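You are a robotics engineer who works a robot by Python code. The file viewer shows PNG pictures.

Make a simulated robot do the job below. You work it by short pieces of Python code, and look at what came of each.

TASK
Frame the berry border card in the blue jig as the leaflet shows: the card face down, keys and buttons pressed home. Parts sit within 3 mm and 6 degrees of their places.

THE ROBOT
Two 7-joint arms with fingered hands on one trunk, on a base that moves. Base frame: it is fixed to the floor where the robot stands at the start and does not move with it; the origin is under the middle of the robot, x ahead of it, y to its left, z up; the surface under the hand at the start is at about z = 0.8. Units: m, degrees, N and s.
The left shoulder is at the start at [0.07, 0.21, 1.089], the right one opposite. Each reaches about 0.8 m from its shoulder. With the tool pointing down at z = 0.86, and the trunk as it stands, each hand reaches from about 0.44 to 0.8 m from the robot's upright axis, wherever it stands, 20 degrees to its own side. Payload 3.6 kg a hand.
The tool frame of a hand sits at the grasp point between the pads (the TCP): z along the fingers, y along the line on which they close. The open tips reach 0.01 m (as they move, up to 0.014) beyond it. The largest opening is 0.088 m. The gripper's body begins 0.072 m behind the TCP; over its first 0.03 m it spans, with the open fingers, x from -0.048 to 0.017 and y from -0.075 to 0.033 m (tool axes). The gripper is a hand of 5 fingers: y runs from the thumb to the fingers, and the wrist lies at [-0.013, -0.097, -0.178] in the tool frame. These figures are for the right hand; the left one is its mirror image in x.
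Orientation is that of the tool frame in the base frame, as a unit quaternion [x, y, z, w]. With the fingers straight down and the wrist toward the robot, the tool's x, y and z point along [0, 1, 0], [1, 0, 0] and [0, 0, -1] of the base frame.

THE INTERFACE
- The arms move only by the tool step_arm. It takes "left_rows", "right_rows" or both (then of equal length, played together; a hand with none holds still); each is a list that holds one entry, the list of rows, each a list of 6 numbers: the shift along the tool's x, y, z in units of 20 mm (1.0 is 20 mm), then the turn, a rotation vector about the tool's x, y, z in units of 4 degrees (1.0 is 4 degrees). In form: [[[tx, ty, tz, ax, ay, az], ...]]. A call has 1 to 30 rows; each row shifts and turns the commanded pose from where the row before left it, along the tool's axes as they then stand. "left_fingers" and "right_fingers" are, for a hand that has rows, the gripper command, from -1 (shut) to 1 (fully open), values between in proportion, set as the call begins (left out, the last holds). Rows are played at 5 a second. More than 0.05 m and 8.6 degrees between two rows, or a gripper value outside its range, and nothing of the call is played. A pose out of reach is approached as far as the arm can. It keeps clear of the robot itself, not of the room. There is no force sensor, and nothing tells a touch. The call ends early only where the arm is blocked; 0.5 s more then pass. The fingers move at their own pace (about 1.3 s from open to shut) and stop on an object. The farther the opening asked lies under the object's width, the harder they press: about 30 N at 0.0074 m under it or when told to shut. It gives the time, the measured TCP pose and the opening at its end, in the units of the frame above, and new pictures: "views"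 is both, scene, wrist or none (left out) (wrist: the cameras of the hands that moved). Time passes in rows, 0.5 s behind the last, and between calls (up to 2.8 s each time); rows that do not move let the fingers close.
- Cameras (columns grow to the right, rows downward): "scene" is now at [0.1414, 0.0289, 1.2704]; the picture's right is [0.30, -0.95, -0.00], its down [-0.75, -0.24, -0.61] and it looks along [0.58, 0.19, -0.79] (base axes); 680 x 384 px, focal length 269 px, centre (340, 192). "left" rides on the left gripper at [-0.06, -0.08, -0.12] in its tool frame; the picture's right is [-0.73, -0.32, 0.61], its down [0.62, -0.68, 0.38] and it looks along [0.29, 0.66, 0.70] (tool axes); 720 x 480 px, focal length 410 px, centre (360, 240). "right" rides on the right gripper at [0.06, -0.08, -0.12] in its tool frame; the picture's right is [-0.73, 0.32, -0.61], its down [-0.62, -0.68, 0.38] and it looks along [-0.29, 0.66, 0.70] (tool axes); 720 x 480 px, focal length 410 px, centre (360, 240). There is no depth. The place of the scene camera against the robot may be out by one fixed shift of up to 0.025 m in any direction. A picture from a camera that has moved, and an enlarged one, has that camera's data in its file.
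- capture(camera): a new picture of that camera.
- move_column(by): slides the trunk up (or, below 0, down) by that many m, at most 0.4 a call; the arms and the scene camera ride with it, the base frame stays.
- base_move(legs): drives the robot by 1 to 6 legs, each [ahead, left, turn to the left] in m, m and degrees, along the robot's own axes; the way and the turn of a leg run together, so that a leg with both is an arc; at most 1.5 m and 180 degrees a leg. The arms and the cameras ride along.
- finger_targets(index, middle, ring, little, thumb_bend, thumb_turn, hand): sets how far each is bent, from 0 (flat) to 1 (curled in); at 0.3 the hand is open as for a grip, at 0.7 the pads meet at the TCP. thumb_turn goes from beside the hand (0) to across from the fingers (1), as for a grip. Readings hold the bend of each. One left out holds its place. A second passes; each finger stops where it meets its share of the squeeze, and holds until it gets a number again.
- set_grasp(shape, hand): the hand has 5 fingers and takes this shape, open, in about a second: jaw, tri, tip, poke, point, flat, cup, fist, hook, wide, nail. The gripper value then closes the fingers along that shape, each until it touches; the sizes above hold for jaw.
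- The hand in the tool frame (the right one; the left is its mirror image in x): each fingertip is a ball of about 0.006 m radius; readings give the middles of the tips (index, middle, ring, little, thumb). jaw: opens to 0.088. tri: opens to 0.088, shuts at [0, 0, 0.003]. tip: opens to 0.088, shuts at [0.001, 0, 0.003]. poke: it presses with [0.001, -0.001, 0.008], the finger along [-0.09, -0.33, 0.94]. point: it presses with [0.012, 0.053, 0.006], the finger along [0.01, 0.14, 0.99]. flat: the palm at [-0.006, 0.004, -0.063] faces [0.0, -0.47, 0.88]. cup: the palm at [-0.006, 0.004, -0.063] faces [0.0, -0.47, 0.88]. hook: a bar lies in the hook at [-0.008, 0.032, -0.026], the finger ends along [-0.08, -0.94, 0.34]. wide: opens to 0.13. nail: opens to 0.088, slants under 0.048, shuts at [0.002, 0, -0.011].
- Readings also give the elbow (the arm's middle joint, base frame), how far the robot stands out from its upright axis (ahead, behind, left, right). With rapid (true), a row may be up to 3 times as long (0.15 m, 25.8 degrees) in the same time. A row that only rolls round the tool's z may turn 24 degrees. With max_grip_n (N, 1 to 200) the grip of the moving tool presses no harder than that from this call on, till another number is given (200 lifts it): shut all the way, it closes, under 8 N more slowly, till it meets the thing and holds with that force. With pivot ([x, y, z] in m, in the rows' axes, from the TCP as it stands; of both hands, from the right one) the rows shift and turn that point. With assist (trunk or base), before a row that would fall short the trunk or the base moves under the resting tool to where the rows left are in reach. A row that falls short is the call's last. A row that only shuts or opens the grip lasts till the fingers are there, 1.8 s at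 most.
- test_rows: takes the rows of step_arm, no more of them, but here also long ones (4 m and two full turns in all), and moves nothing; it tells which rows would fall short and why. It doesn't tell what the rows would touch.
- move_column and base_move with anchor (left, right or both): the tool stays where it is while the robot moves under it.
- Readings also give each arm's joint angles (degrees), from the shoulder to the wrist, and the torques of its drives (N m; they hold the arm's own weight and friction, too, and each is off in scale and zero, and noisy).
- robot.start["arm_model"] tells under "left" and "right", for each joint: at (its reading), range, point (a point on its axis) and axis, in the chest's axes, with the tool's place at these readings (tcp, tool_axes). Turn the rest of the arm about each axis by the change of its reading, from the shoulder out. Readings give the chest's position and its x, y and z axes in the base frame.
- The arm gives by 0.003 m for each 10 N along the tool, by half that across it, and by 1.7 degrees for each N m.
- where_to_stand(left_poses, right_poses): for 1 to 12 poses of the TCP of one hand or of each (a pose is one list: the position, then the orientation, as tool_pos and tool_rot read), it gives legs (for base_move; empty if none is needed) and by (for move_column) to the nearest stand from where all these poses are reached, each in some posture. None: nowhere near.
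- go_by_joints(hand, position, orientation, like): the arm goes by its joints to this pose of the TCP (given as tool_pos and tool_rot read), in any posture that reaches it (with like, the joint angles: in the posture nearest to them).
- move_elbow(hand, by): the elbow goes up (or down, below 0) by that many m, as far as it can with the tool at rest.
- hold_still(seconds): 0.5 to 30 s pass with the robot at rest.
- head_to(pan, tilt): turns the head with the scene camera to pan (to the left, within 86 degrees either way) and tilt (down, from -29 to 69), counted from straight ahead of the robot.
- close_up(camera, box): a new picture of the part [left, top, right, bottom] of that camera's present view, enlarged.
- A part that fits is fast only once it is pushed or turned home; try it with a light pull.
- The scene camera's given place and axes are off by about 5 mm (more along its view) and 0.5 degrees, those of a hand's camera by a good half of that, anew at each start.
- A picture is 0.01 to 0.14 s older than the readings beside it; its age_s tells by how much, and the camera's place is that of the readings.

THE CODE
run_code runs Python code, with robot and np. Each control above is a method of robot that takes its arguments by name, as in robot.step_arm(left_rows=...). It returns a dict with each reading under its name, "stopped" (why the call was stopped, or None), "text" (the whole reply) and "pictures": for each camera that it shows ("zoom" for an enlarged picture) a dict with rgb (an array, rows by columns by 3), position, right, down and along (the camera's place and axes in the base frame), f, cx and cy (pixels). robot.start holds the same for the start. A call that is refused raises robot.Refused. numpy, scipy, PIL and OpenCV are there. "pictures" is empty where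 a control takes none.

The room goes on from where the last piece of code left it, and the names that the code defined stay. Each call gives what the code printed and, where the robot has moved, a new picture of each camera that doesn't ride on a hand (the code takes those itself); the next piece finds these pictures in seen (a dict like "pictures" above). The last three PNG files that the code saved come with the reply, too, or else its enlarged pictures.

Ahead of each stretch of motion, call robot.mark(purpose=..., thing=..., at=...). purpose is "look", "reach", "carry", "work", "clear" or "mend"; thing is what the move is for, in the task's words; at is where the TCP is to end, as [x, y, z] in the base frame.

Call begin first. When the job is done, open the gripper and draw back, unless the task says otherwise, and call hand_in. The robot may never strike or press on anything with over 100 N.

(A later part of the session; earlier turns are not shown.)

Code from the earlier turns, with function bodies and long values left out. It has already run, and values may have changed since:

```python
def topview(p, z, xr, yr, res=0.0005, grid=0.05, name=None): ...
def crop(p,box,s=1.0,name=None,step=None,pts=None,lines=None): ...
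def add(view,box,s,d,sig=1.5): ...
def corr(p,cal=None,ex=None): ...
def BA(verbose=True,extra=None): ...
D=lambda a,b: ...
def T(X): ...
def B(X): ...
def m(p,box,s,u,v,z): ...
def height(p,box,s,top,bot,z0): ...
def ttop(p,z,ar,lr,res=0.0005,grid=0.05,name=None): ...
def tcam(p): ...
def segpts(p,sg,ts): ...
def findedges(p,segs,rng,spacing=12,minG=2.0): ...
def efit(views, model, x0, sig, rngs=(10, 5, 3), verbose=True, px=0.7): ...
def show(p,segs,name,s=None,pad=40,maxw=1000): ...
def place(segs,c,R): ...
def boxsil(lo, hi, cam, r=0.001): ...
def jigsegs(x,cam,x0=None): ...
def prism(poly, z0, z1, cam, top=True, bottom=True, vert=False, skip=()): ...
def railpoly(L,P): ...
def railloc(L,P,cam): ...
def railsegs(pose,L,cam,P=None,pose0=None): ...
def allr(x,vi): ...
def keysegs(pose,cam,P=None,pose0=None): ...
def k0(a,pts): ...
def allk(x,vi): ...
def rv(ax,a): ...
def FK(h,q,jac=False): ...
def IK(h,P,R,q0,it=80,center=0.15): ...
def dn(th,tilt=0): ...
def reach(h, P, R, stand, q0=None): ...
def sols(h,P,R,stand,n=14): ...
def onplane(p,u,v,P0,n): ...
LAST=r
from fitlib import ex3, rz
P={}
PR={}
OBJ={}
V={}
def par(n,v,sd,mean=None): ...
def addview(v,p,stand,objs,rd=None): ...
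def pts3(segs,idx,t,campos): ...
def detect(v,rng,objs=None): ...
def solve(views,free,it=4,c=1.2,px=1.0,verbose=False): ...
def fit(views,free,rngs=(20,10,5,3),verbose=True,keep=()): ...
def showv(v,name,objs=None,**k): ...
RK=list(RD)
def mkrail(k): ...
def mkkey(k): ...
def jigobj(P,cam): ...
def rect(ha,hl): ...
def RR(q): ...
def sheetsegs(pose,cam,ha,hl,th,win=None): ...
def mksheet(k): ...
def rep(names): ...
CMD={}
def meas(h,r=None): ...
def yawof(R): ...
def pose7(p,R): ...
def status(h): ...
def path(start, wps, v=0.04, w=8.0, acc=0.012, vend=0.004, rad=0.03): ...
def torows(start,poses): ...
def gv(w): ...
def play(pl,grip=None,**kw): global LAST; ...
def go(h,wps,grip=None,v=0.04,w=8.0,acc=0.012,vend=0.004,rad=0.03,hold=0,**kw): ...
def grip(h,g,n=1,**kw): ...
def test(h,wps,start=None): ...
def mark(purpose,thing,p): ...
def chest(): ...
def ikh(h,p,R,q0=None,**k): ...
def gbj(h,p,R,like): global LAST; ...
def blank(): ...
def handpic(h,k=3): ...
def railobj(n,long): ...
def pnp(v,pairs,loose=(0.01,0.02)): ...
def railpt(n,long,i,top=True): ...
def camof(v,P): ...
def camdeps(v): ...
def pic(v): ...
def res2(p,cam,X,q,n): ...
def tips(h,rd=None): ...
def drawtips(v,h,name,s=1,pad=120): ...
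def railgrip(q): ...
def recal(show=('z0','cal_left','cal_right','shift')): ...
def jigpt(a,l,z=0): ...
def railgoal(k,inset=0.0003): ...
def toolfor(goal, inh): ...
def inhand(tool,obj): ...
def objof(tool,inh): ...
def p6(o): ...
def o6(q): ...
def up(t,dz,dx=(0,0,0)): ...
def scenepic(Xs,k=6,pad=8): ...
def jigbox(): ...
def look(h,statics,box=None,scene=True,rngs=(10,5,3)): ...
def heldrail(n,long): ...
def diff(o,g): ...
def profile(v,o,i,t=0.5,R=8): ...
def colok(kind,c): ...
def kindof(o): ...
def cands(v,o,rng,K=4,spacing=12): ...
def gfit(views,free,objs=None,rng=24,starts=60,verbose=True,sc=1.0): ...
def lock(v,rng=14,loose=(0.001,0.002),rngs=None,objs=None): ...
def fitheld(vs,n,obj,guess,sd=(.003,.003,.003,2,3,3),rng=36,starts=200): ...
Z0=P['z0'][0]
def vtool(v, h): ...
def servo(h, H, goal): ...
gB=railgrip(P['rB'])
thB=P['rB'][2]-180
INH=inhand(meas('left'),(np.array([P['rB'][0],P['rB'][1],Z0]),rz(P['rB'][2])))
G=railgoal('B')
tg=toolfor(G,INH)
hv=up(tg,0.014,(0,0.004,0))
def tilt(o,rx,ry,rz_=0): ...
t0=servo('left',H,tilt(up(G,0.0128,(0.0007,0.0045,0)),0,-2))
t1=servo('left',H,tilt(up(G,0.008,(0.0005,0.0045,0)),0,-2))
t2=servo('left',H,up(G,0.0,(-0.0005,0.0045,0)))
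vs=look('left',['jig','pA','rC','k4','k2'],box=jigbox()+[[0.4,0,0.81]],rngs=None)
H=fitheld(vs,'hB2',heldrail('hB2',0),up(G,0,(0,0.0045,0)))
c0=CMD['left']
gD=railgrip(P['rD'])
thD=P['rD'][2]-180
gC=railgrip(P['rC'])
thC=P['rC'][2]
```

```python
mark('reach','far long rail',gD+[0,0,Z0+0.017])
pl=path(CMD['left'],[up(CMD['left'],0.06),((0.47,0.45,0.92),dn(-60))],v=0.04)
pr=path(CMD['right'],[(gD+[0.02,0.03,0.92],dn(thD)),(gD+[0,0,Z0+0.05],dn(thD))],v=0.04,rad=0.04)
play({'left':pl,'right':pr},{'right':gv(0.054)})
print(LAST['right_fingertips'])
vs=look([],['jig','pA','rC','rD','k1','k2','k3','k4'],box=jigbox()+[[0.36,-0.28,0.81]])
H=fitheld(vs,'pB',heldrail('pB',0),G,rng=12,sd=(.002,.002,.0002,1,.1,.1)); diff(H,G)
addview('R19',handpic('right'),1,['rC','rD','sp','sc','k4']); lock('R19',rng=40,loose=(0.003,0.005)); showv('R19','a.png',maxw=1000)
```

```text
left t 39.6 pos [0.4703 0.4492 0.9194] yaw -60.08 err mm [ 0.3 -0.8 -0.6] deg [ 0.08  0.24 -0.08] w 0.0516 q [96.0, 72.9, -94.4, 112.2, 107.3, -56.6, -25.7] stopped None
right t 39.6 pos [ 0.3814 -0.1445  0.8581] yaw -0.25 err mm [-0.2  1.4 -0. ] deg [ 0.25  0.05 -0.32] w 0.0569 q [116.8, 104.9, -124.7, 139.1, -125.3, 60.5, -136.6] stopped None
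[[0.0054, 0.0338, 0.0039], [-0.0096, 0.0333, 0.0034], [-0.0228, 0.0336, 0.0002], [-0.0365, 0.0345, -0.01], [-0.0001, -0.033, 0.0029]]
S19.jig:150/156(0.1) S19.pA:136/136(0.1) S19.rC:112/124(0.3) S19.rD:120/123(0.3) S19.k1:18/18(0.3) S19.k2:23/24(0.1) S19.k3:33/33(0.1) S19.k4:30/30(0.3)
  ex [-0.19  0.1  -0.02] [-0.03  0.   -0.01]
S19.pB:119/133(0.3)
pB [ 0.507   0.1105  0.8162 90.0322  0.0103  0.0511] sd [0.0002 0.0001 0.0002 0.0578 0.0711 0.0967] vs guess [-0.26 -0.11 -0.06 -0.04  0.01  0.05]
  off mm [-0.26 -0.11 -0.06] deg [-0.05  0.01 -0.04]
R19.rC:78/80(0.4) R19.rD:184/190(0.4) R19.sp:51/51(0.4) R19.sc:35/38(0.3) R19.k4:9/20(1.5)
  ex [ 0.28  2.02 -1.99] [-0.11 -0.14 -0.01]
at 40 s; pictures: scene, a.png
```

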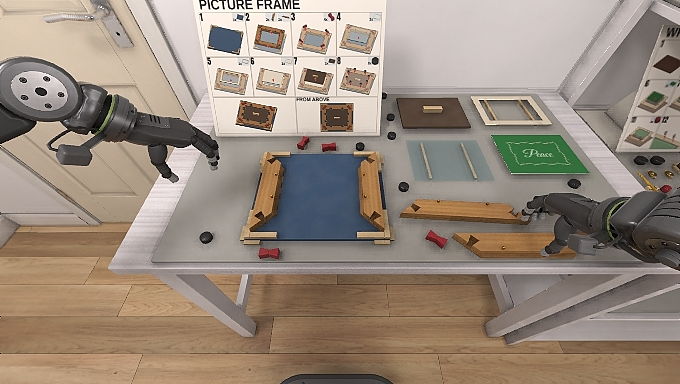

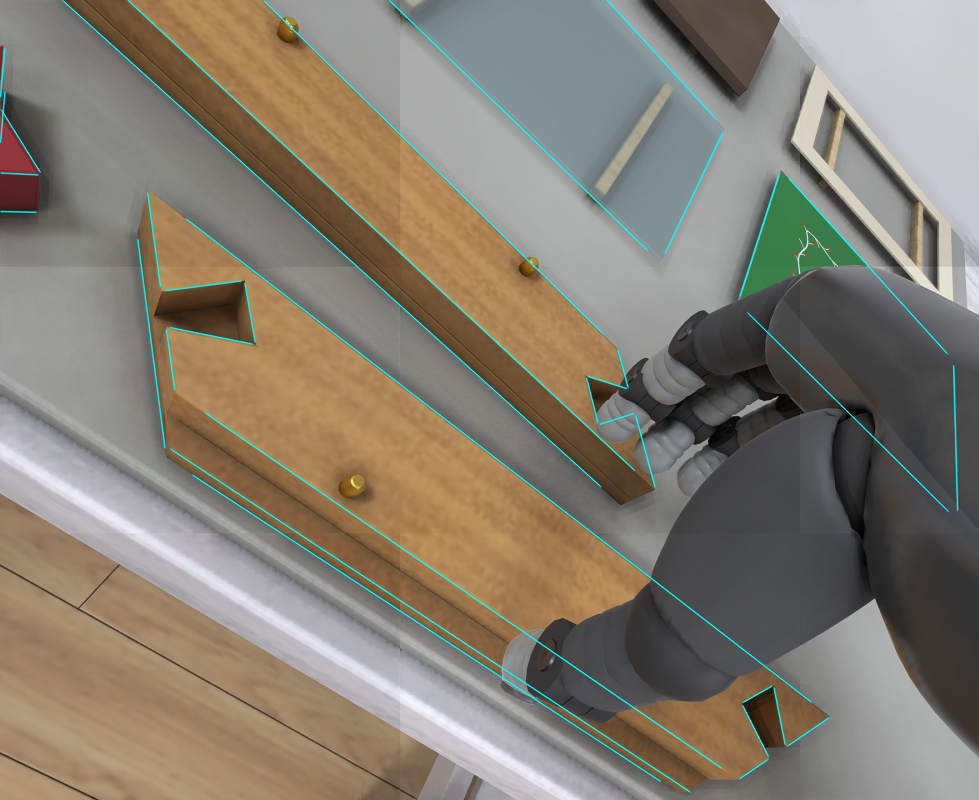

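```python
def setex():
    for v in V: PR['ex_'+v]=(np.zeros(6),np.array([0.0003 if V[v]['cam']=='scene' else 0.0009]*3+[0.001 if V[v]['cam']=='scene' else 0.0017]*3))
setex(); recal(('z0','cal_left','cal_right','shift','jig','jd','rd','rl','rC','rD','ex_R19','ex_R0','ex_L17','ex_L2')); Z0=P['z0'][0]
print(vtool('R19','right')[0],meas('right')[0])
drawtips('R19','right','a.png',0.9); drawtips('L2','left','b.png',0.9)
```

```text
z0 [0.8086] sd [0.0006]
cal_left [ 1.74 -0.29  1.28] [-0.063  0.168 -0.106] sd [0.59 0.59 0.66] [0.059 0.045 0.067]
cal_right [-1.86  0.11 -6.49] [ 0.12  -0.02  -0.205] sd [0.94 0.85 0.92] [0.084 0.076 0.088]
shift [ 0.0065 -0.0106 -0.0014] sd [0.0009 0.001  0.0046]
jig [0.5074 0.2368 0.1155] sd [0.0006 0.0006 0.0871]
jd [0.1035 0.1257 0.0081 0.0155 0.0105 0.0505 0.0007] sd [0.0002 0.0002 0.     0.0001 0.     0.0001 0.0001]
rd [0.0361 0.0422 0.0177 0.0059 0.0312 0.0044 0.0085 0.0174] sd [0.0001 0.0001 0.     0.     0.0001 0.     0.     0.    ]
rl [0.2061 0.2504] sd [0.0003 0.0004]
rC [ 0.4368 -0.051  -3.8358] sd [0.0008 0.0008 0.0885]
rD [  0.4005  -0.1452 180.1195] sd [0.0009 0.0009 0.0882]
ex_R19 [ 0.23  1.15 -0.82] [-0.038 -0.063  0.012] sd [0.69 0.69 0.65] [0.07 0.07 0.07]
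ex_R0 [-0.89 -0.53  0.99] [0.036 0.054 0.028] sd [0.68 0.68 0.67] [0.07 0.07 0.07]
ex_L17 [-0.77 -1.03  0.6 ] [-0.122 -0.149  0.03 ] sd [0.43 0.42 0.29] [0.038 0.043 0.034]
ex_L2 [ 0.01  1.22 -0.28] [ 0.092 -0.08   0.038] sd [0.39 0.38 0.28] [0.032 0.037 0.034]
[ 0.3817 -0.1434  0.8574] [ 0.3814 -0.1445  0.8581]
at 40 s; pictures: a.png, b.png
```

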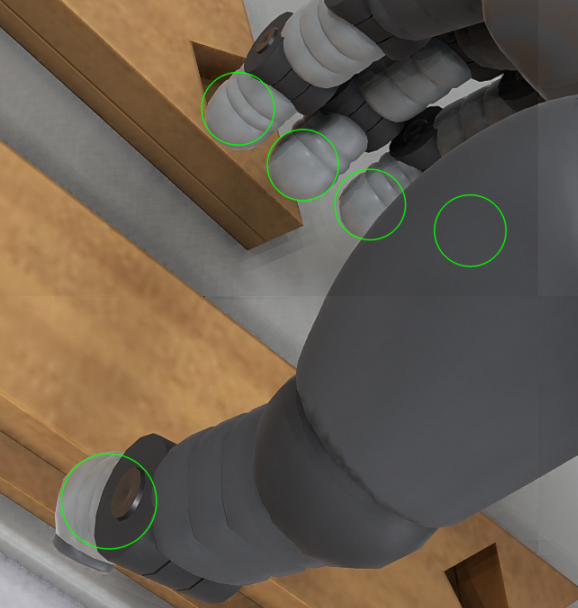

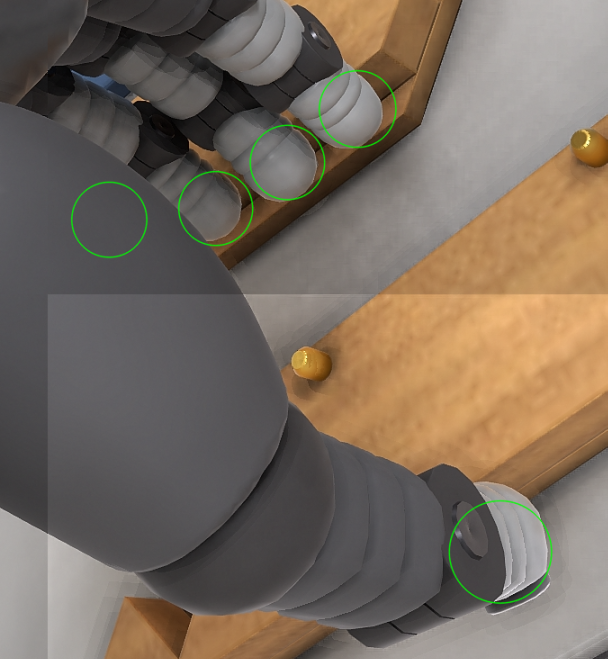

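```python
def aim(h,v,p,R):
    m_=meas(h,V[v]['rd']); t_=vtool(v,h); return np.array(p)+m_[0]-t_[0],R
gD=railgrip(P['rD']); thD=P['rD'][2]-180
go('right',[aim('right','R19',gD+[0,0.001,Z0+0.0172],dn(thD))],v=0.015)
grip('right',gv(0.030),max_grip_n=20); print(LAST['right_fingertips'])
kin=meas('right',V['R19']['rd'])[0]-vtool('R19','right')[0]
INH=inhand(meas('right'),(np.array([P['rD'][0],P['rD'][1],Z0])+kin,rz(P['rD'][2])))
G=railgoal('D',0.0012); tg=toolfor(G,INH); print(G[0],tg[0])
mark('carry','far long rail',tg[0])
c0=CMD['right']; hv=up(tg,0.026,(0.002,0,0))
go('right',[up(c0,0.06),up(hv,0.025,(-0.04,-0.06,0)),up(hv,0.012),(hv[0],hv[1],0.010)],v=0.04,hold=1)
vs=look(['right','left'],['jig','pA','pB','k1','k2','k3'])
H=fitheld(vs,'hD',heldrail('hD',1),objof(meas('right'),INH),sd=(.003,.003,.003,2,3,3),rng=44); diff(H,G)
showv(vs[0],'a.png',objs=['jig','hD','pA'],maxw=800)
```

```text
right t 40.7 pos [ 0.381  -0.1444  0.8273] yaw -0.25 err mm [-1.1  0.9  0.8] deg [ 0.25  0.05 -0.37] w 0.0569 q [110.8, 103.0, -127.2, 137.5, -132.5, 54.3, -132.0] stopped None
right t 42.2 pos [ 0.3811 -0.1444  0.8271] yaw -0.25 err mm [-1.   0.8  0.6] deg [ 0.25  0.05 -0.37] w 0.0302 q [110.8, 103.0, -127.2, 137.5, -132.5, 54.2, -131.9] stopped None
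[[0.0042, 0.0209, 0.0031], [-0.0096, 0.0211, 0.0033], [-0.0242, 0.0195, 0.0], [-0.0363, 0.0165, -0.0105], [0.0013, -0.023, 0.0017]]
[0.6101 0.237  0.8168] [0.591  0.2388 0.8345]
right t 47.3 pos [0.5929 0.2393 0.862 ] yaw -0.34 err mm [-0.1  0.5  1.5] deg [ 0.07 -0.09 -0.09] w 0.0287 q [96.9, 11.0, -107.6, 85.0, -120.2, 66.7, -94.2] stopped None
R20.jig:23/28(0.7) R20.pA:65/83(0.6) R20.pB:5/9(1.2) R20.k1:30/36(0.8) R20.k2:4/8(1.2)
  ex [ 0.39  1.18 -1.49] [0.18 0.   0.08]
L20.jig:95/95(0.4) L20.pA:96/111(0.4) L20.pB:70/79(0.6) L20.k3:23/48(1.3)
  ex [ 0.21 -0.91  0.45] [ 0.05 -0.16 -0.03]
S20.jig:122/128(0.1) S20.pA:136/136(0.1) S20.pB:123/134(0.2) S20.k1:10/10(0.2) S20.k2:2/2(0.3) S20.k3:13/13(0.3)
  ex [-0.15 -0.24 -0.14] [ 0.02 -0.01  0.01]
R20.hD:190/196(0.2) L20.hD:87/101(0.5) S20.hD:139/139(0.4)
hD [   0.6105    0.2366    0.8406 -182.0923    2.0862    0.3531] sd [0.     0.     0.0001 0.0304 0.0421 0.1039] vs guess [-1.52 -0.84 -3.66 -2.12  2.16  0.26]
  off mm [ 0.4  -0.37 23.83] deg [-2.09 -0.32 -2.21]
at 47 s; pictures: scene, a.png
```

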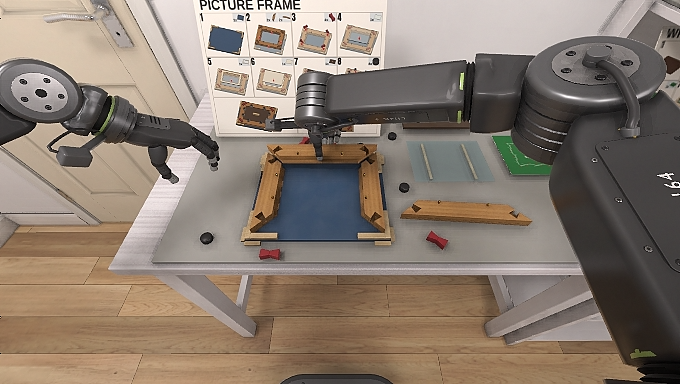

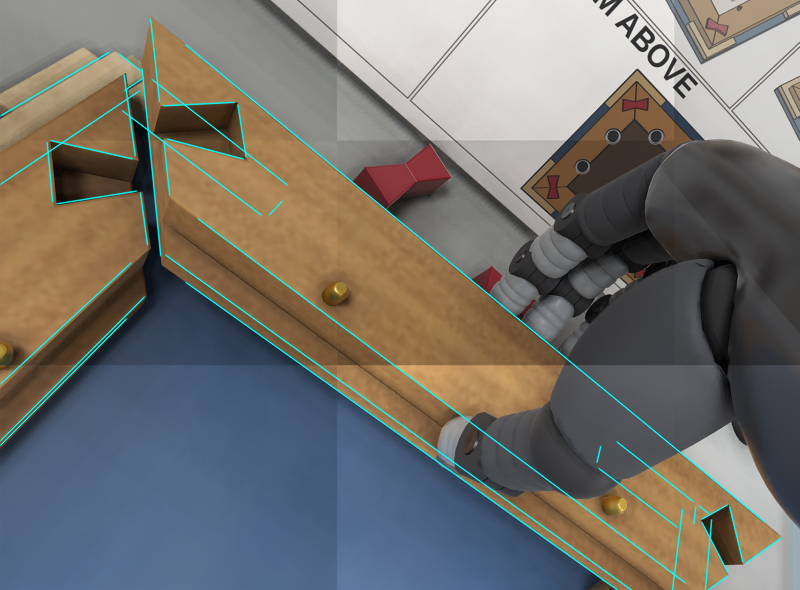

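```python
t0=servo('right',H,up(G,0.023,(0.004,0,0))); t1=servo('right',H,up(G,0.0115,(0.0035,0,0)))
go('right',[t0,t1],v=0.006,w=1.5,vend=0.002,rad=0.002)
vs=look('right',['jig','pA','pB','k1','k2','k3'])
H=fitheld(vs,'hD2',heldrail('hD2',1),up(G,0.0115,(0.0035,0,0)),rng=30); diff(H,G); blank()
```

```text
right t 49.0 pos [0.5949 0.2385 0.8496] yaw 1.64 err mm [-1.3  0.7  1.2] deg [ 0.13 -0.16 -0.33] w 0.0294 q [95.1, 12.4, -107.7, 84.9, -121.5, 62.9, -95.3] stopped None
R21.jig:20/26(0.8) R21.pA:74/83(0.7) R21.pB:3/5(1.1) R21.k1:37/46(0.6) R21.k2:2/4(1.1)
  ex [ 1.04  3.04 -1.86] [-0.23 -0.05 -0.13]
S21.jig:118/121(0.1) S21.pA:136/136(0.1) S21.pB:122/134(0.2) S21.k1:14/14(0.1) S21.k2:3/3(0.3) S21.k3:13/13(0.3)
  ex [-0.09 -0.16 -0.16] [ 0.01 -0.01  0.01]
R21.hD2:180/186(0.2) S21.hD2:135/138(0.5)
hD2 [   0.6142    0.2374    0.828  -180.5105    0.4694    0.1038] sd [0.     0.     0.0001 0.0346 0.0512 0.1163] vs guess [ 0.63  0.42 -0.24 -0.63  0.47  0.1 ]
  off mm [ 4.13  0.42 11.26] deg [-0.47 -0.1  -0.63]
at 49 s; pictures: scene
```

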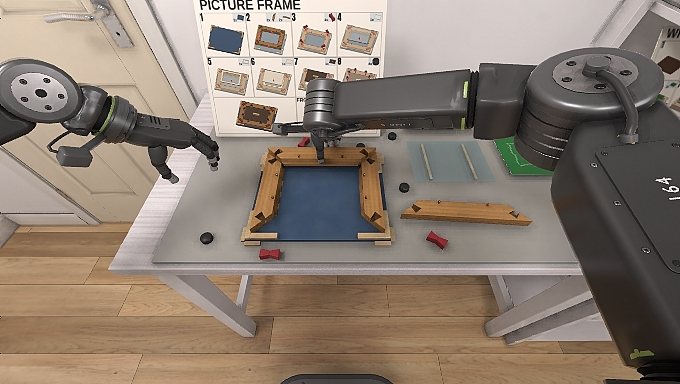

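```python
t0=servo('right',H,up(G,0.011,(-0.0015,0,0))); t1=servo('right',H,up(G,-0.0008,(-0.0012,0,0)))
go('right',[t0,t1],v=0.004,w=1.5,vend=0.002,rad=0.001)
vs=look('right',['jig','pA','pB','k1','k2','k3'])
H=fitheld(vs,'hD3',heldrail('hD3',1),G,rng=30); diff(H,G)
crop(V[vs[1]],[0,0,3000,3000],0.9,'a.png')
```

```text
right t 50.6 pos [0.5911 0.2365 0.837 ] yaw 2.63 err mm [ 0.2 -0.5  0.7] deg [ 0.09 -0.08  0.03] w 0.0304 q [94.0, 13.1, -108.3, 85.9, -123.0, 61.6, -94.5] stopped None
R22.jig:43/71(0.8) R22.pA:86/86(0.6) R22.pB:17/20(0.5) R22.k1:29/45(0.7) R22.k2:0/2(1.6)
  ex [ 2.08  0.2  -0.41] [0.17 0.4  0.12]
S22.jig:119/128(0.4) S22.pA:133/136(0.4) S22.pB:120/134(0.2) S22.k1:13/13(0.5) S22.k2:1/2(1.4) S22.k3:12/12(0.9)
  ex [ 0.15 -0.3  -0.06] [ 0.01 -0.01  0.01]
R22.hD3:163/178(0.4) S22.hD3:124/131(0.4)
hD3 [   0.61      0.237     0.8166 -179.8432   -0.016    -0.3249] sd [0.0001 0.     0.0001 0.0374 0.0556 0.1303] vs guess [-0.02 -0.01 -0.13  0.04 -0.02 -0.32]
  off mm [-0.02 -0.01 -0.13] deg [0.02 0.32 0.04]
at 51 s; pictures: scene, a.png
```

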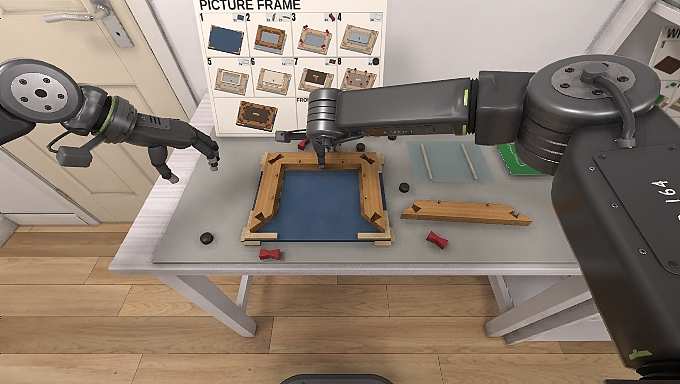

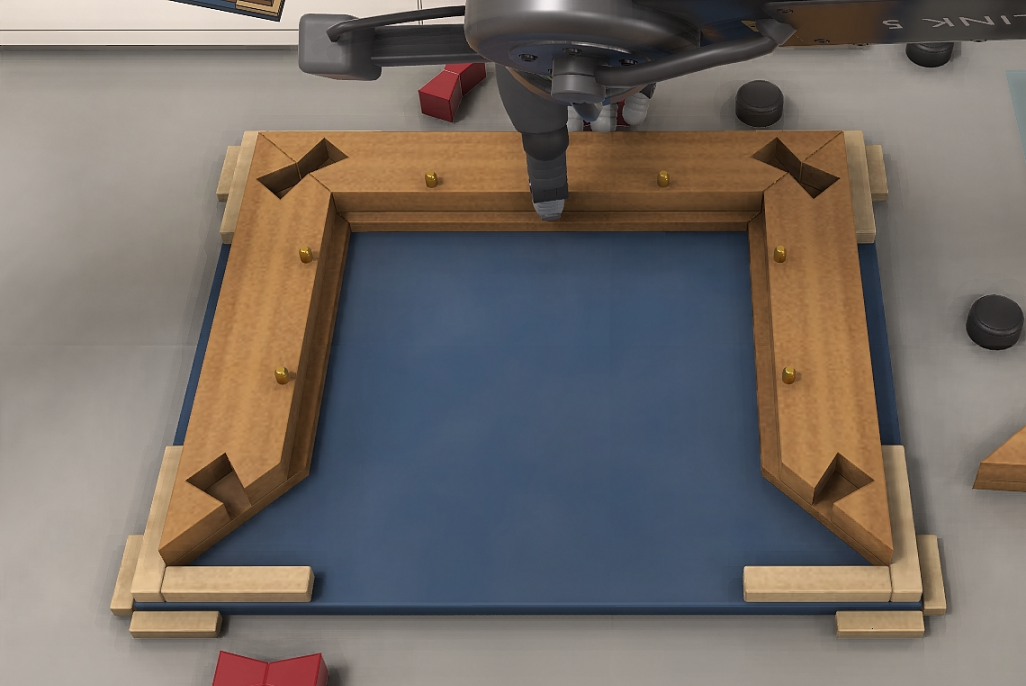

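```python
mark('clear','far long rail',CMD['right'][0]+[0,0,0.04])
grip('right',gv(0.052))
gC=railgrip(P['rC']); thC=P['rC'][2]
mark('reach','near long rail',gC+[0,0,Z0+0.017])
c0=CMD['right']
go('right',[up(c0,0.05),(gC+[0.02,0.04,Z0+0.075],dn(thC)),(gC+[0,0,Z0+0.046],dn(thC))],v=0.04,rad=0.03)
# flat-lying rails in the jig; the jig may shift between its stops
def flatrail(n,long): return ([n,'rd','rl','z0','jd'],lambda P,cam:railsegs(np.array([P[n][0],P[n][1],P['z0'][0]+P['jd'][2],P[n][2]]),P['rl'][long],cam,dict(zip(RK,P['rd']))))
def newjig(n):
    par(n,P[JN],[.001,.001,.3]); OBJ[n]=([n,'jd','z0'],lambda P,cam:jigsegs(np.r_[P[n],P['jd'][0],P['jd'][1],P['z0'][0]+P['jd'][2],P['z0'][0]+P['jd'][3],P['jd'][4:]],cam),2.0,'beige')
JN='jig'; newjig('jig2'); JN='jig2'
def jigpt(a,l,z=0): return np.array([P[JN][0],P[JN][1],P['z0'][0]+P['jd'][2]])+rz(P[JN][2])@[a,l,z]
def railgoal(k,inset=0.0003):
    ha,hl=P['jd'][0]+0.0003-inset,P['jd'][1]+0.0003-inset
    a,l,y={'A':(0,hl,-90),'B':(0,-hl,90),'C':(-ha,0,0),'D':(ha,0,180)}[k]
    return jigpt(a,l),rz(P[JN][2]+y)
for k in 'ABD':
    g_=p6(railgoal(k,0.0006)); par('f'+k,g_[[0,1,3]],[.001,.001,.5]); OBJ['f'+k]=flatrail('f'+k,int(k in 'CD'))
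vs=look('right',['rC','sp','k1','k2','k3','k4','sb'],box=jigbox()+[[0.4,-0.1,0.81]])
V[vs[1]]['objs']+=['jig2','fA','fB','fD']; gfit([vs[1]],['jig2','fA','fB','fD'],['jig2','fA','fB','fD'],rng=8)
print(P['jig'],P['jig2'])
def rel(n):
    q=P[n]; print(n,(rz(P[JN][2]).T@np.r_[q[:2]-P[JN][:2],0])[:2]*1000,round(q[2]-P[JN][2],2))
for k in 'ABD': rel('f'+k)
blank()
```

```text
right t 52.1 pos [0.5909 0.2364 0.8371] yaw 2.63 err mm [ 0.  -0.5  0.8] deg [ 0.09 -0.08  0.03] w 0.0517 q [94.0, 13.1, -108.3, 85.9, -123.0, 61.6, -94.6] stopped None
right t 55.7 pos [ 0.4547 -0.0518  0.8552] yaw -3.92 err mm [-0.2  0.5  0.6] deg [-0.04  0.25 -0.08] w 0.0524 q [103.8, 72.7, -117.0, 133.0, -133.4, 64.4, -103.1] stopped None
R23.rC:153/156(0.2) R23.sp:70/79(0.2) R23.k4:59/87(1.1) R23.sb:76/76(0.3)
  ex [ 0.47  0.38 -0.39] [-0.13  0.12 -0.  ]
S23.rC:83/89(0.4) S23.sp:76/80(0.1) S23.k1:17/17(0.2) S23.k2:24/24(0.3) S23.k3:13/13(0.3) S23.k4:30/30(0.3)
  ex [0.07 0.11 0.13] [-0.01  0.02 -0.01]
S23.jig2:117/139(0.3) S23.fA:136/136(0.1) S23.fB:121/134(0.3) S23.fD:130/139(0.3)
[0.5074 0.2368 0.1155] [0.5073 0.2368 0.1063]
fA [ -0.5742 125.7108] -90.05
fB [  -0.5554 -125.7091] 89.99
fD [101.6655  -0.1043] -180.01
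at 56 s; pictures: scene
```

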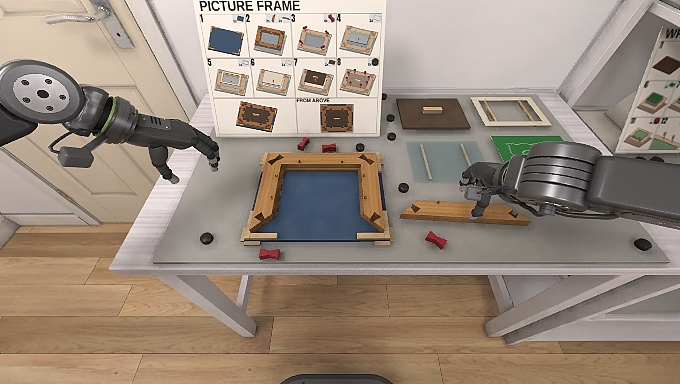

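```python
go('right',[aim('right','R23',gC+[0,0.001,Z0+0.0175],dn(thC))],v=0.015)
grip('right',gv(0.030),max_grip_n=20); print(LAST['right_fingertips'])
kin=meas('right',V['R23']['rd'])[0]-vtool('R23','right')[0]
INH=inhand(meas('right'),(np.array([P['rC'][0],P['rC'][1],Z0])+kin,rz(P['rC'][2])))
G=railgoal('C',0.0012); tg=toolfor(G,INH); print(G[0],tg[0])
mark('carry','near long rail',tg[0])
c0=CMD['right']; hv=up(tg,0.028,(-0.004,0,0)); hv=(hv[0],rz(1.5)@hv[1])
go('right',[up(c0,0.058),up(hv,0.02,(0,-0.06,0)),up(hv,0.010),(hv[0],hv[1],0.010)],v=0.04,hold=1)
FR=['jig2','fA','fB','fD']
vs=look(['right','left'],FR+['k1','k2','k3'])
H=fitheld(vs,'hC',heldrail('hC',1),objof(meas('right'),INH),sd=(.003,.003,.003,2,3,3),rng=44); diff(H,G)
showv(vs[0],'a.png',objs=['jig2','hC','fA'],maxw=800)
```

```text
right t 56.7 pos [ 0.4546 -0.0505  0.8274] yaw -3.92 err mm [-0.   0.9  0.9] deg [-0.04  0.25 -0.08] w 0.0524 q [99.4, 71.4, -118.3, 131.6, -139.0, 62.2, -99.8] stopped None
right t 58.4 pos [ 0.4549 -0.0506  0.8275] yaw -3.92 err mm [0.2 0.7 1. ] deg [-0.04  0.25 -0.08] w 0.0307 q [99.4, 71.4, -118.3, 131.6, -139.0, 62.1, -99.8] stopped None
[[0.0041, 0.0223, 0.0026], [-0.0098, 0.0229, 0.0034], [-0.0235, 0.0226, -0.0001], [-0.0351, 0.0186, -0.01], [0.0012, -0.0212, 0.0021]]
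[0.4046 0.2366 0.8168] [0.4228 0.2384 0.8352]
right t 62.7 pos [0.4192 0.2376 0.8637] yaw 1.38 err mm [ 0.4 -0.8  0.5] deg [-0.22  0.11 -0.14] w 0.0306 q [115.7, 7.6, -120.1, 122.5, -117.9, 70.1, -58.2] stopped None
R24.jig2:85/91(0.3) R24.fA:123/134(0.3) R24.fB:18/25(0.6) R24.fD:89/100(0.3) R24.k1:21/21(0.4) R24.k2:19/19(0.4) R24.k3:32/67(1.3)
  ex [ 0.01  2.52 -0.42] [-0.01  0.2   0.01]
L24.jig2:94/102(0.2) L24.fA:93/111(0.2) L24.fB:58/69(0.7) L24.fD:110/112(0.3) L24.k2:16/23(1.0) L24.k3:27/48(1.1)
  ex [ 0.55 -0.48  0.34] [-0.05 -0.09 -0.06]
S24.jig2:95/110(0.1) S24.fA:56/65(0.3) S24.fB:35/48(0.3) S24.fD:30/35(0.6) S24.k1:18/18(0.3) S24.k2:9/11(0.1) S24.k3:12/12(0.2)
  ex [-0.42 -0.36 -0.22] [ 0.03 -0.04  0.01]
R24.hC:140/153(0.5) L24.hC:89/105(0.4) S24.hC:51/58(0.3)
hC [0.4023 0.2376 0.8451 0.3662 0.2742 1.2569] sd [0.     0.     0.     0.0159 0.0179 0.0973] vs guess [ 1.28  2.28 -0.16 -1.1   0.49  1.14]
  off mm [-2.33  0.96 28.33] deg [0.27 1.26 0.26]
at 63 s; pictures: scene, a.png
```

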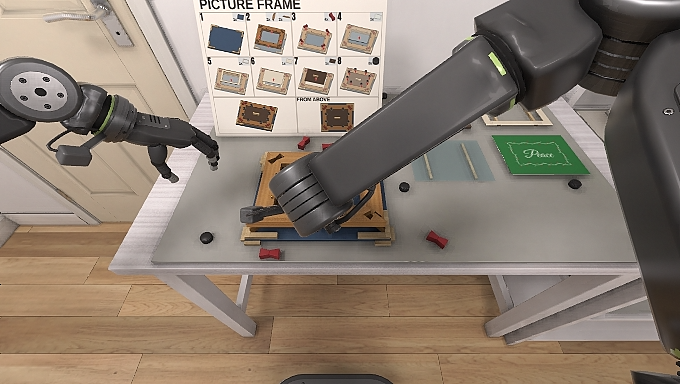

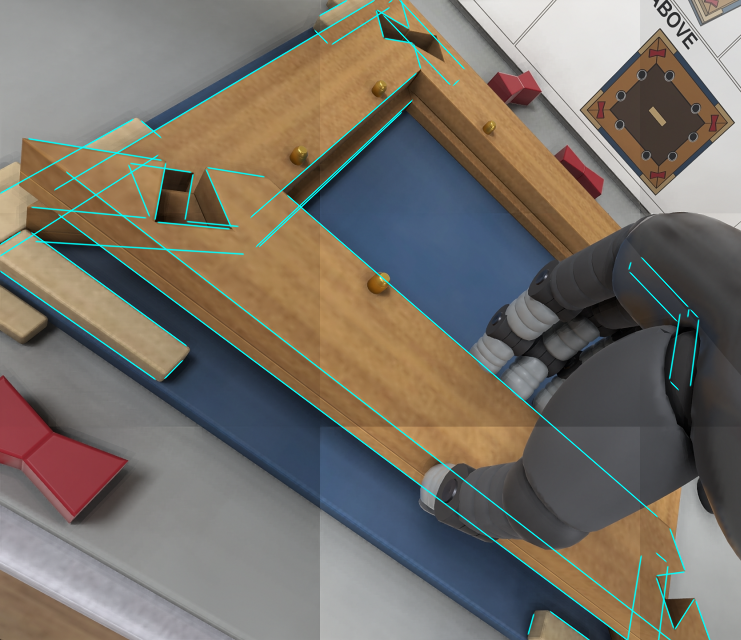

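```python
t0=servo('right',H,up(G,0.023,(-0.005,0,0))); t1=servo('right',H,up(G,0.0115,(-0.0045,0,0)))
t2=servo('right',H,up(G,0.0112,(0.0018,0,0))); t3=servo('right',H,up(G,-0.0008,(0.0014,0,0)))
go('right',[t0,t1,t2,t3],v=0.0045,w=1.5,vend=0.002,rad=0.001)
vs=look(['right','left'],['jig2','k1','k2','k3'])
H=fitheld(vs,'hC2',heldrail('hC2',1),G,rng=30); diff(H,G)
crop(V[vs[0]],[0,0,2160,1440],0.45,'a.png'); crop(V[vs[1]],[600,0,2160,1440],0.5,'b.png')
```

```text
right t 65.0 pos [0.4221 0.2377 0.8379] yaw 0.97 err mm [-0.   0.3  3.4] deg [ 0.19  0.29 -0.29] w 0.0328 q [112.2, 5.8, -122.9, 121.2, -123.1, 70.7, -54.7] stopped None
R25.jig2:77/80(0.6) R25.k1:19/20(0.7) R25.k2:20/21(0.5) R25.k3:28/72(1.3)
  ex [0.46 1.35 0.43] [-0.06  0.11 -0.15]
L25.jig2:91/96(0.5) L25.k2:19/21(0.5) L25.k3:34/51(0.8)
  ex [-0.99 -2.24  0.17] [ 0.18 -0.24 -0.01]
S25.jig2:99/107(0.2) S25.k1:18/18(0.2) S25.k2:22/24(0.2) S25.k3:12/12(0.1)
  ex [-0.39 -0.35  0.  ] [ 0.04 -0.01  0.01]
R25.hC2:141/150(0.4) L25.hC2:77/107(0.5) S25.hC2:41/51(0.6)
hC2 [0.404  0.2377 0.8218 0.4852 2.1922 2.5901] sd [0.     0.     0.     0.0175 0.0188 0.0963] vs guess [-0.68  1.07  5.07  0.38  2.19  2.59]
  off mm [-0.68  1.07  5.07] deg [2.18 2.6  0.38]
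at 65 s; pictures: scene, a.png, b.png
```

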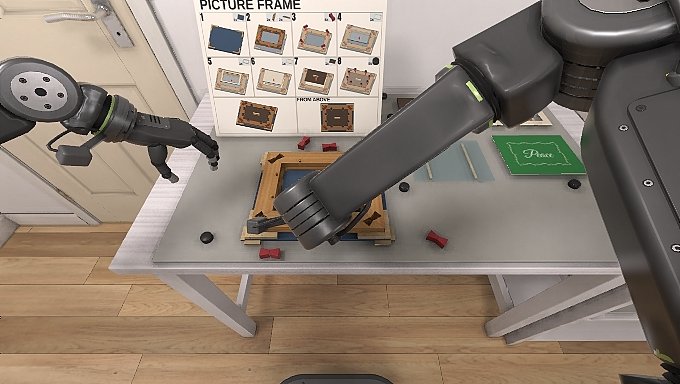

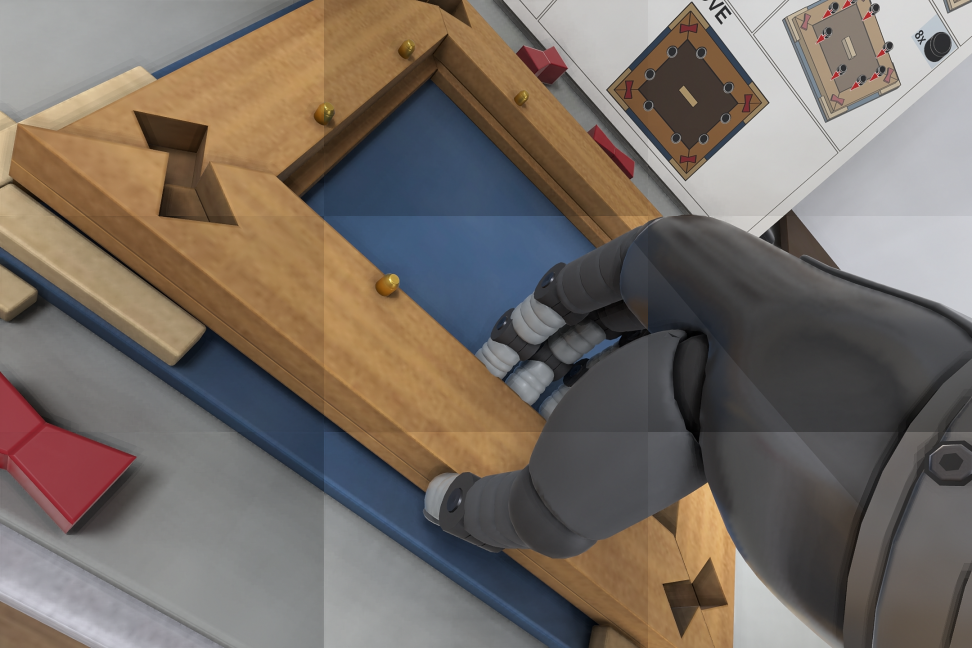

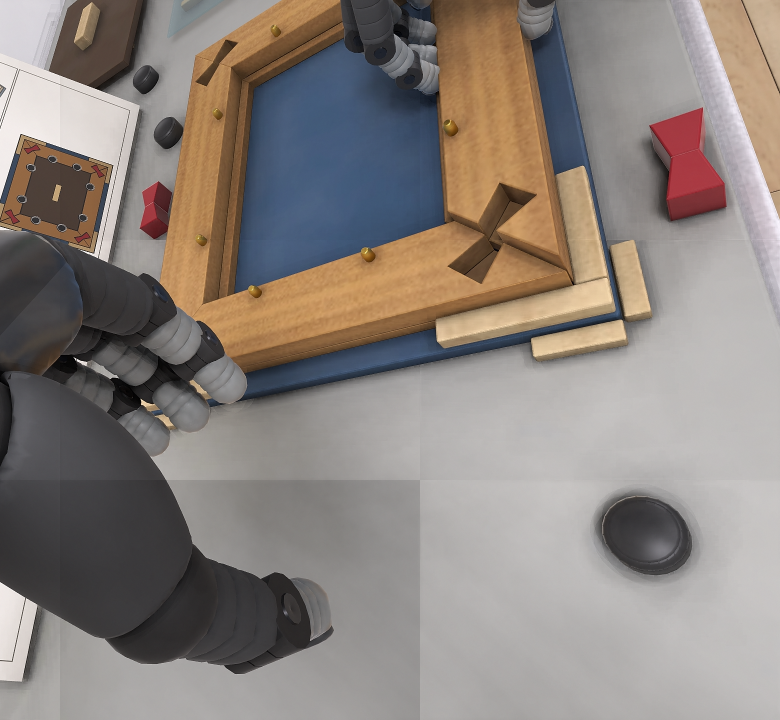

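```python
c0=CMD['right']
mark('mend','near long rail',c0[0])
t0=(c0[0]+[0.0003,-0.0005,0.004],rz(-0.3)@c0[1]); t1=(c0[0]+[0.0015,-0.0016,0.004],rz(-1.4)@c0[1]); t2=(t1[0]+[0,0,-0.0042],t1[1])
go('right',[t0,t1,t2],v=0.003,w=0.8,vend=0.002,rad=0.0005)
vs=look(['right','left'],['jig2','k1','k2','k3'])
H=fitheld(vs,'hC3',heldrail('hC3',1),G,rng=40); diff(H,G)
crop(V[vs[0]],[0,0,2160,1440],0.4,'a.png')
```

```text
right t 66.6 pos [0.4239 0.2358 0.8361] yaw -0.34 err mm [ 0.3 -0.1  1.8] deg [ 0.09  0.05 -0.2 ] w 0.0311 q [111.9, 5.6, -123.1, 121.1, -123.0, 71.4, -53.8] stopped None
R26.jig2:74/75(0.7) R26.k1:19/19(0.7) R26.k2:22/22(0.5) R26.k3:13/67(1.7)
  ex [ 0.05  1.84 -0.57] [-0.15  0.13  0.03]
L26.jig2:93/95(0.4) L26.k2:19/20(0.4) L26.k3:35/51(0.8)
  ex [-0.86 -2.09 -0.1 ] [ 0.13 -0.23  0.01]
S26.jig2:97/106(0.3) S26.k1:18/18(0.3) S26.k2:20/23(0.3) S26.k3:12/12(0.1)
  ex [-0.37  0.16 -0.37] [-0.02 -0.04  0.01]
R26.hC3:143/158(0.3) L26.hC3:72/102(0.5) S26.hC3:45/51(0.4)
hC3 [ 0.4055  0.2365  0.8183 -0.002   0.3007  0.7741] sd [0.     0.     0.     0.0169 0.0196 0.0993] vs guess [ 0.82 -0.1   1.56 -0.11  0.3   0.77]
  off mm [ 0.82 -0.1   1.56] deg [ 0.3   0.77 -0.11]
at 67 s; pictures: scene, a.png
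```

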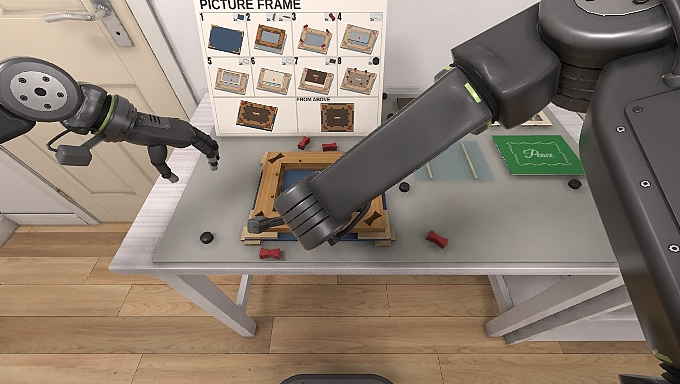

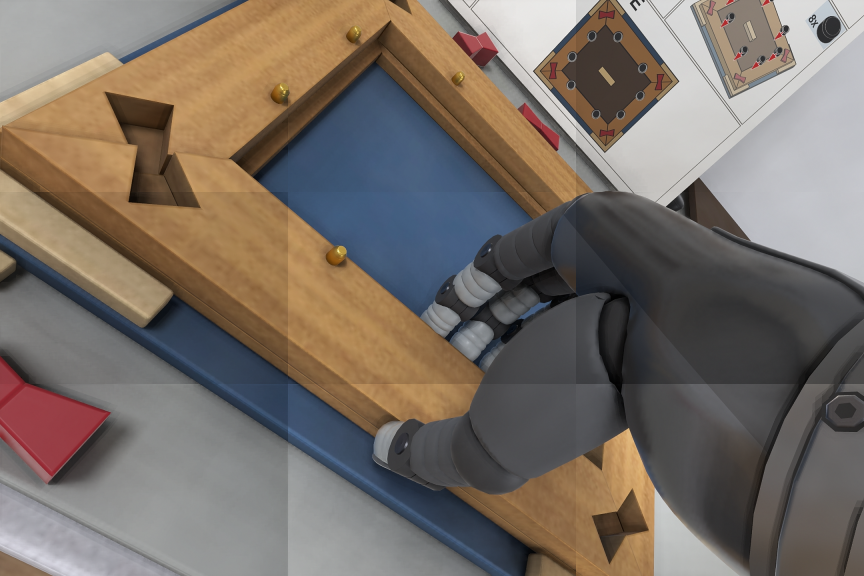

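```python
c0=CMD['right']
mark('work','near long rail',c0[0]+[0,0,-0.002])
go('right',[(c0[0]+[-0.0008,0,-0.0025],c0[1])],v=0.002,vend=0.002)
mark('clear','near long rail',c0[0]+[0,0,0.04])
grip('right',gv(0.052))
c0=CMD['right']; k4=np.r_[P['k4'][:2],Z0]; th4=P['k4'][2]-90
for p_,th in [(k4+[0,0,0.05],th4),(k4+[0,0,0.014],th4),(jigpt(-0.081,-0.103,0.03),45),(jigpt(0.081,0.103,0.03),45),(jigpt(0.081,-0.103,0.03),-45),(np.r_[P['k2'][:2],0.822],8)]:
    for q,mg,el in sols('right',p_,dn(th),(0.004,0.2065,0.25,0.002),8)[:3]: print(np.array(p_).round(3),round(th),q.round(0),round(mg),el.round(2))
test('right',[up(c0,0.05),(k4+[0,0,0.06],dn(th4)),(k4+[0,0,0.014],dn(th4)),(k4+[0,0,0.06],dn(th4)),(jigpt(-0.081,-0.103,0.05),dn(45)),(jigpt(-0.081,-0.103,0.025),dn(45))])
```

```text
right t 67.7 pos [0.4233 0.2359 0.8342] yaw -0.34 err mm [0.5 0.1 2.4] deg [ 0.09  0.05 -0.2 ] w 0.0302 q [111.7, 5.5, -123.2, 121.1, -123.3, 71.5, -53.6] stopped None
right t 69.0 pos [0.4237 0.2367 0.8328] yaw -0.25 err mm [0.8 0.8 1. ] deg [ 0.09  0.05 -0.11] w 0.0537 q [111.6, 5.5, -123.2, 121.1, -123.4, 71.5, -53.5] stopped None
[0.393 0.013 0.859] -37 [ 126.   34. -142.  142. -120.   78.  -34.] 2 [ 0.29 -0.37  0.14]
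[0.393 0.013 0.859] -37 [ -53.  147.   37.  142. -120.   77.  -34.] 0 [ 0.29 -0.36  0.14]
[0.393 0.013 0.823] -37 [ 116.   35. -141.  140.   53.  -81.  147.] 0 [ 0.31 -0.37  0.1 ]
[0.426 0.134 0.847] 45 [ 71.  51. -83. 130.  54. -61.  38.] 14 [ 0.27 -0.43 -0.07]
[0.588 0.134 0.847] -45 [ 106.    8. -127.   83.   77.  -76.  122.] 5 [ 0.37 -0.23  0.07]
[0.645 0.221 0.822] 8 [ 81.  11. -93.  69.  51. -61.  61.] 20 [ 0.37 -0.24 -0.05]
[0.645 0.221 0.822] 8 [ 52.  -1. -40.  69.  13. -79.  31.] 2 [ 0.32 -0.18 -0.17]
[0.645 0.221 0.822] 8 [  43.  -21.   -8.   69.  164.   78. -172.] 0 [ 0.28 -0.1  -0.19]
every row is in reach
right fingertips at the last pose, as now bent (base frame): [[0.398, 0.256, 0.839], [0.41, 0.249, 0.839], [0.422, 0.242, 0.842], [0.434, 0.236, 0.853], [0.368, 0.199, 0.839]]
at 69 s; pictures: scene
```

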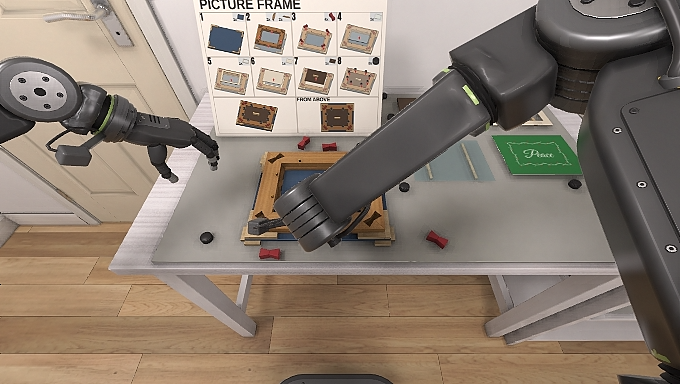

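```python
mark('reach','near right key',k4+[0,0,0.014])
go('right',[up(c0,0.055),(k4+[0.0,0.0,0.075],dn(th4))],v=0.04,rad=0.04)
LAST=robot.set_grasp(shape='tri',hand='right'); print(LAST['right_fingertips'],LAST['right_width'])
g_=p6(railgoal('C',0.0012)); par('fC',g_[[0,1,3]],[.001,.001,.5]); OBJ['fC']=flatrail('fC',1)
FR=['jig2','fA','fB','fC','fD']
vs=look(['right','left'],['k1','k2','k3','k4','jig2','sp'],box=jigbox()+[[0.4,-0.03,0.81]])
for v in vs: V[v]['objs']+=FR[1:]
for k in 'ABCD': par('f'+k,P['f'+k],[.001,.001,.5])
for v in list(V):
    if v not in vs:
        for o in FR[1:]: V[v]['E'].pop(o,None)
gfit(vs,FR[1:],FR[1:],rng=12)
gfit(vs,FR+['ex_'+v for v in vs],rng=6,starts=1)
for k in 'ABCD': rel('f'+k)
print(P['jig2'])
crop(V[vs[2]],[0,0,3000,3000],0.9,'a.png'); crop(V[vs[0]],[0,0,2160,1440],0.4,'b.png')
```

```text
right t 71.5 pos [0.391  0.0135 0.8836] yaw -37.59 err mm [-1.9  0.2 -0. ] deg [ 0.32  0.12 -0.19] w 0.0537 q [133.6, 34.3, -141.8, 143.5, -113.4, 75.9, -37.3] stopped None
[[0.0069, 0.0491, 0.0022], [-0.0071, 0.05, 0.0029], [-0.0207, -0.0053, -0.0439], [-0.0315, -0.007, -0.047], [0.0, -0.0502, 0.0016]] 0.0798
R27.k4:42/57(0.6) R27.jig2:53/64(0.7) R27.sp:74/79(0.6)
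  ex [ 1.83  0.04 -1.1 ] [-0.08  0.06  0.18]
L27.k2:18/20(0.4) L27.k3:33/50(1.0) L27.jig2:93/94(0.5) L27.sp:13/13(0.6)
  ex [-0.8  -1.7  -0.54] [ 0.   -0.22 -0.01]
S27.k1:17/17(0.2) S27.k2:21/24(0.3) S27.k3:13/13(0.2) S27.k4:17/17(0.2) S27.jig2:118/123(0.3) S27.sp:45/46(0.2)
  ex [-0.34 -0.18 -0.2 ] [ 0.01 -0.02  0.01]
R27.fB:43/46(0.2) R27.fC:10/10(0.1) L27.fA:91/110(0.6) L27.fB:56/80(0.9) L27.fC:79/118(0.8) L27.fD:107/110(0.5) S27.fA:123/133(0.3) S27.fB:111/133(0.4) S27.fC:123/135(0.5) S27.fD:130/137(0.2)
R27.k4:42/57(1.0) R27.jig2:56/65(0.7) R27.sp:75/79(0.7) R27.fB:44/46(0.2) R27.fC:10/10(0.3) L27.k2:18/21(0.5) L27.k3:29/49(0.7) L27.jig2:94/95(0.4) L27.sp:14/14(0.5) L27.fA:97/109(0.3) L27.fB:65/80(0.7) L27.fC:80/119(0.6) L27.fD:108/110(0.3) S27.k1:16/17(0.6) S27.k2:21/23(0.3) S27.k3:13/13(0.5) S27.k4:17/18(0.4) S27.jig2:120/126(0.2) S27.sp:45/47(0.1) S27.fA:126/133(0.1) S27.fB:109/133(0.2) S27.fC:121/132(0.4) S27.fD:129/137(0.3)
fA [  0.6741 125.8217] -90.05
fB [   0.6611 -125.6601] 90.02
fC [-101.9324   -0.2728] -0.22
fD [102.9784  -0.0684] -179.98
[0.5075 0.237  0.0962]
at 73 s; pictures: scene, a.png, b.png
```

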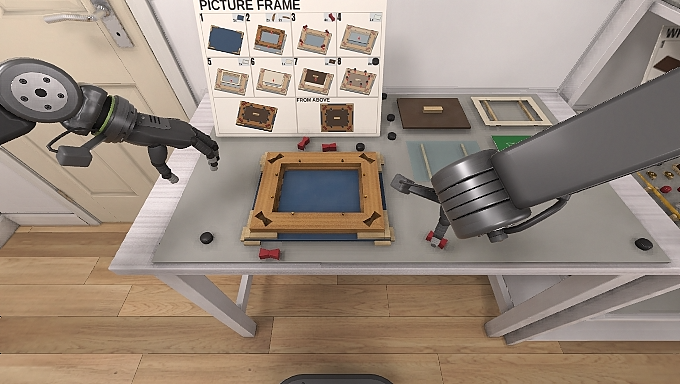

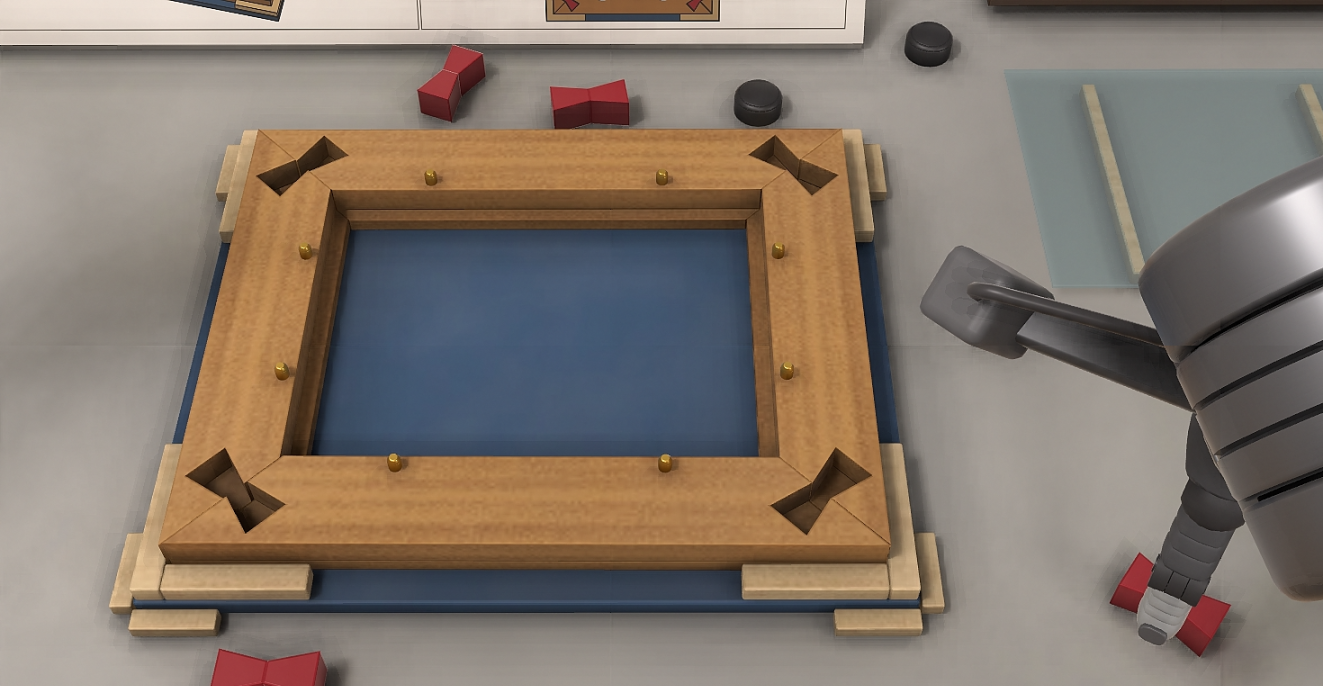

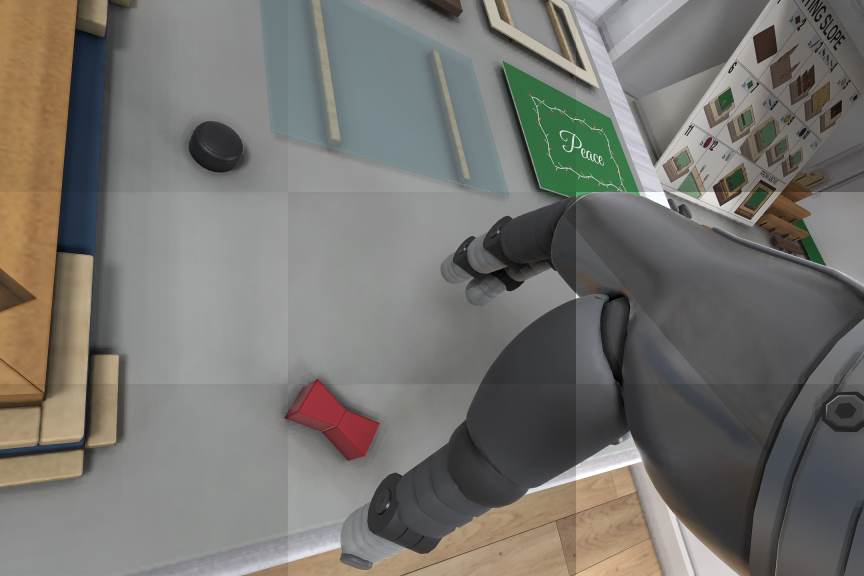

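```python
mark('reach','near right key',k4+[0,0,0.0145])
go('right',[aim('right',vs[0],k4+[0,0,0.038],dn(th4))],grip=gv(0.028),v=0.012)
print(LAST['right_fingertips'])
vs=look('right',['k4','jig2','sp','fB','fC'],scene=False)
gfit(vs,['k4'],['k4'],rng=8); print(P['k4'],vtool(vs[0],'right')[0])
drawtips(vs[0],'right','a.png',0.7,pad=250)
```

```text
right t 74.0 pos [0.3909 0.0137 0.8489] yaw -37.65 err mm [0.1 0.5 1.5] deg [ 0.32  0.12 -0.26] w 0.0284 q [127.2, 31.6, -144.5, 142.5, -120.5, 75.7, -31.5] stopped None
[[0.0067, 0.0192, 0.0027], [-0.0075, 0.0197, 0.0023], [-0.0207, -0.0061, -0.047], [-0.0297, -0.0068, -0.0523], [-0.0001, -0.0177, 0.0021]]
R28.k4:34/50(0.8) R28.jig2:51/54(0.4) R28.sp:55/61(0.3) R28.fB:42/45(0.1) R28.fC:11/11(0.2)
  ex [ 1.    0.91 -0.27] [-0.07  0.15  0.05]
R28.k4:46/49(0.7)
[ 0.3924  0.013  52.8822] [0.3917 0.0145 0.8487]
at 74 s; pictures: scene, a.png
```

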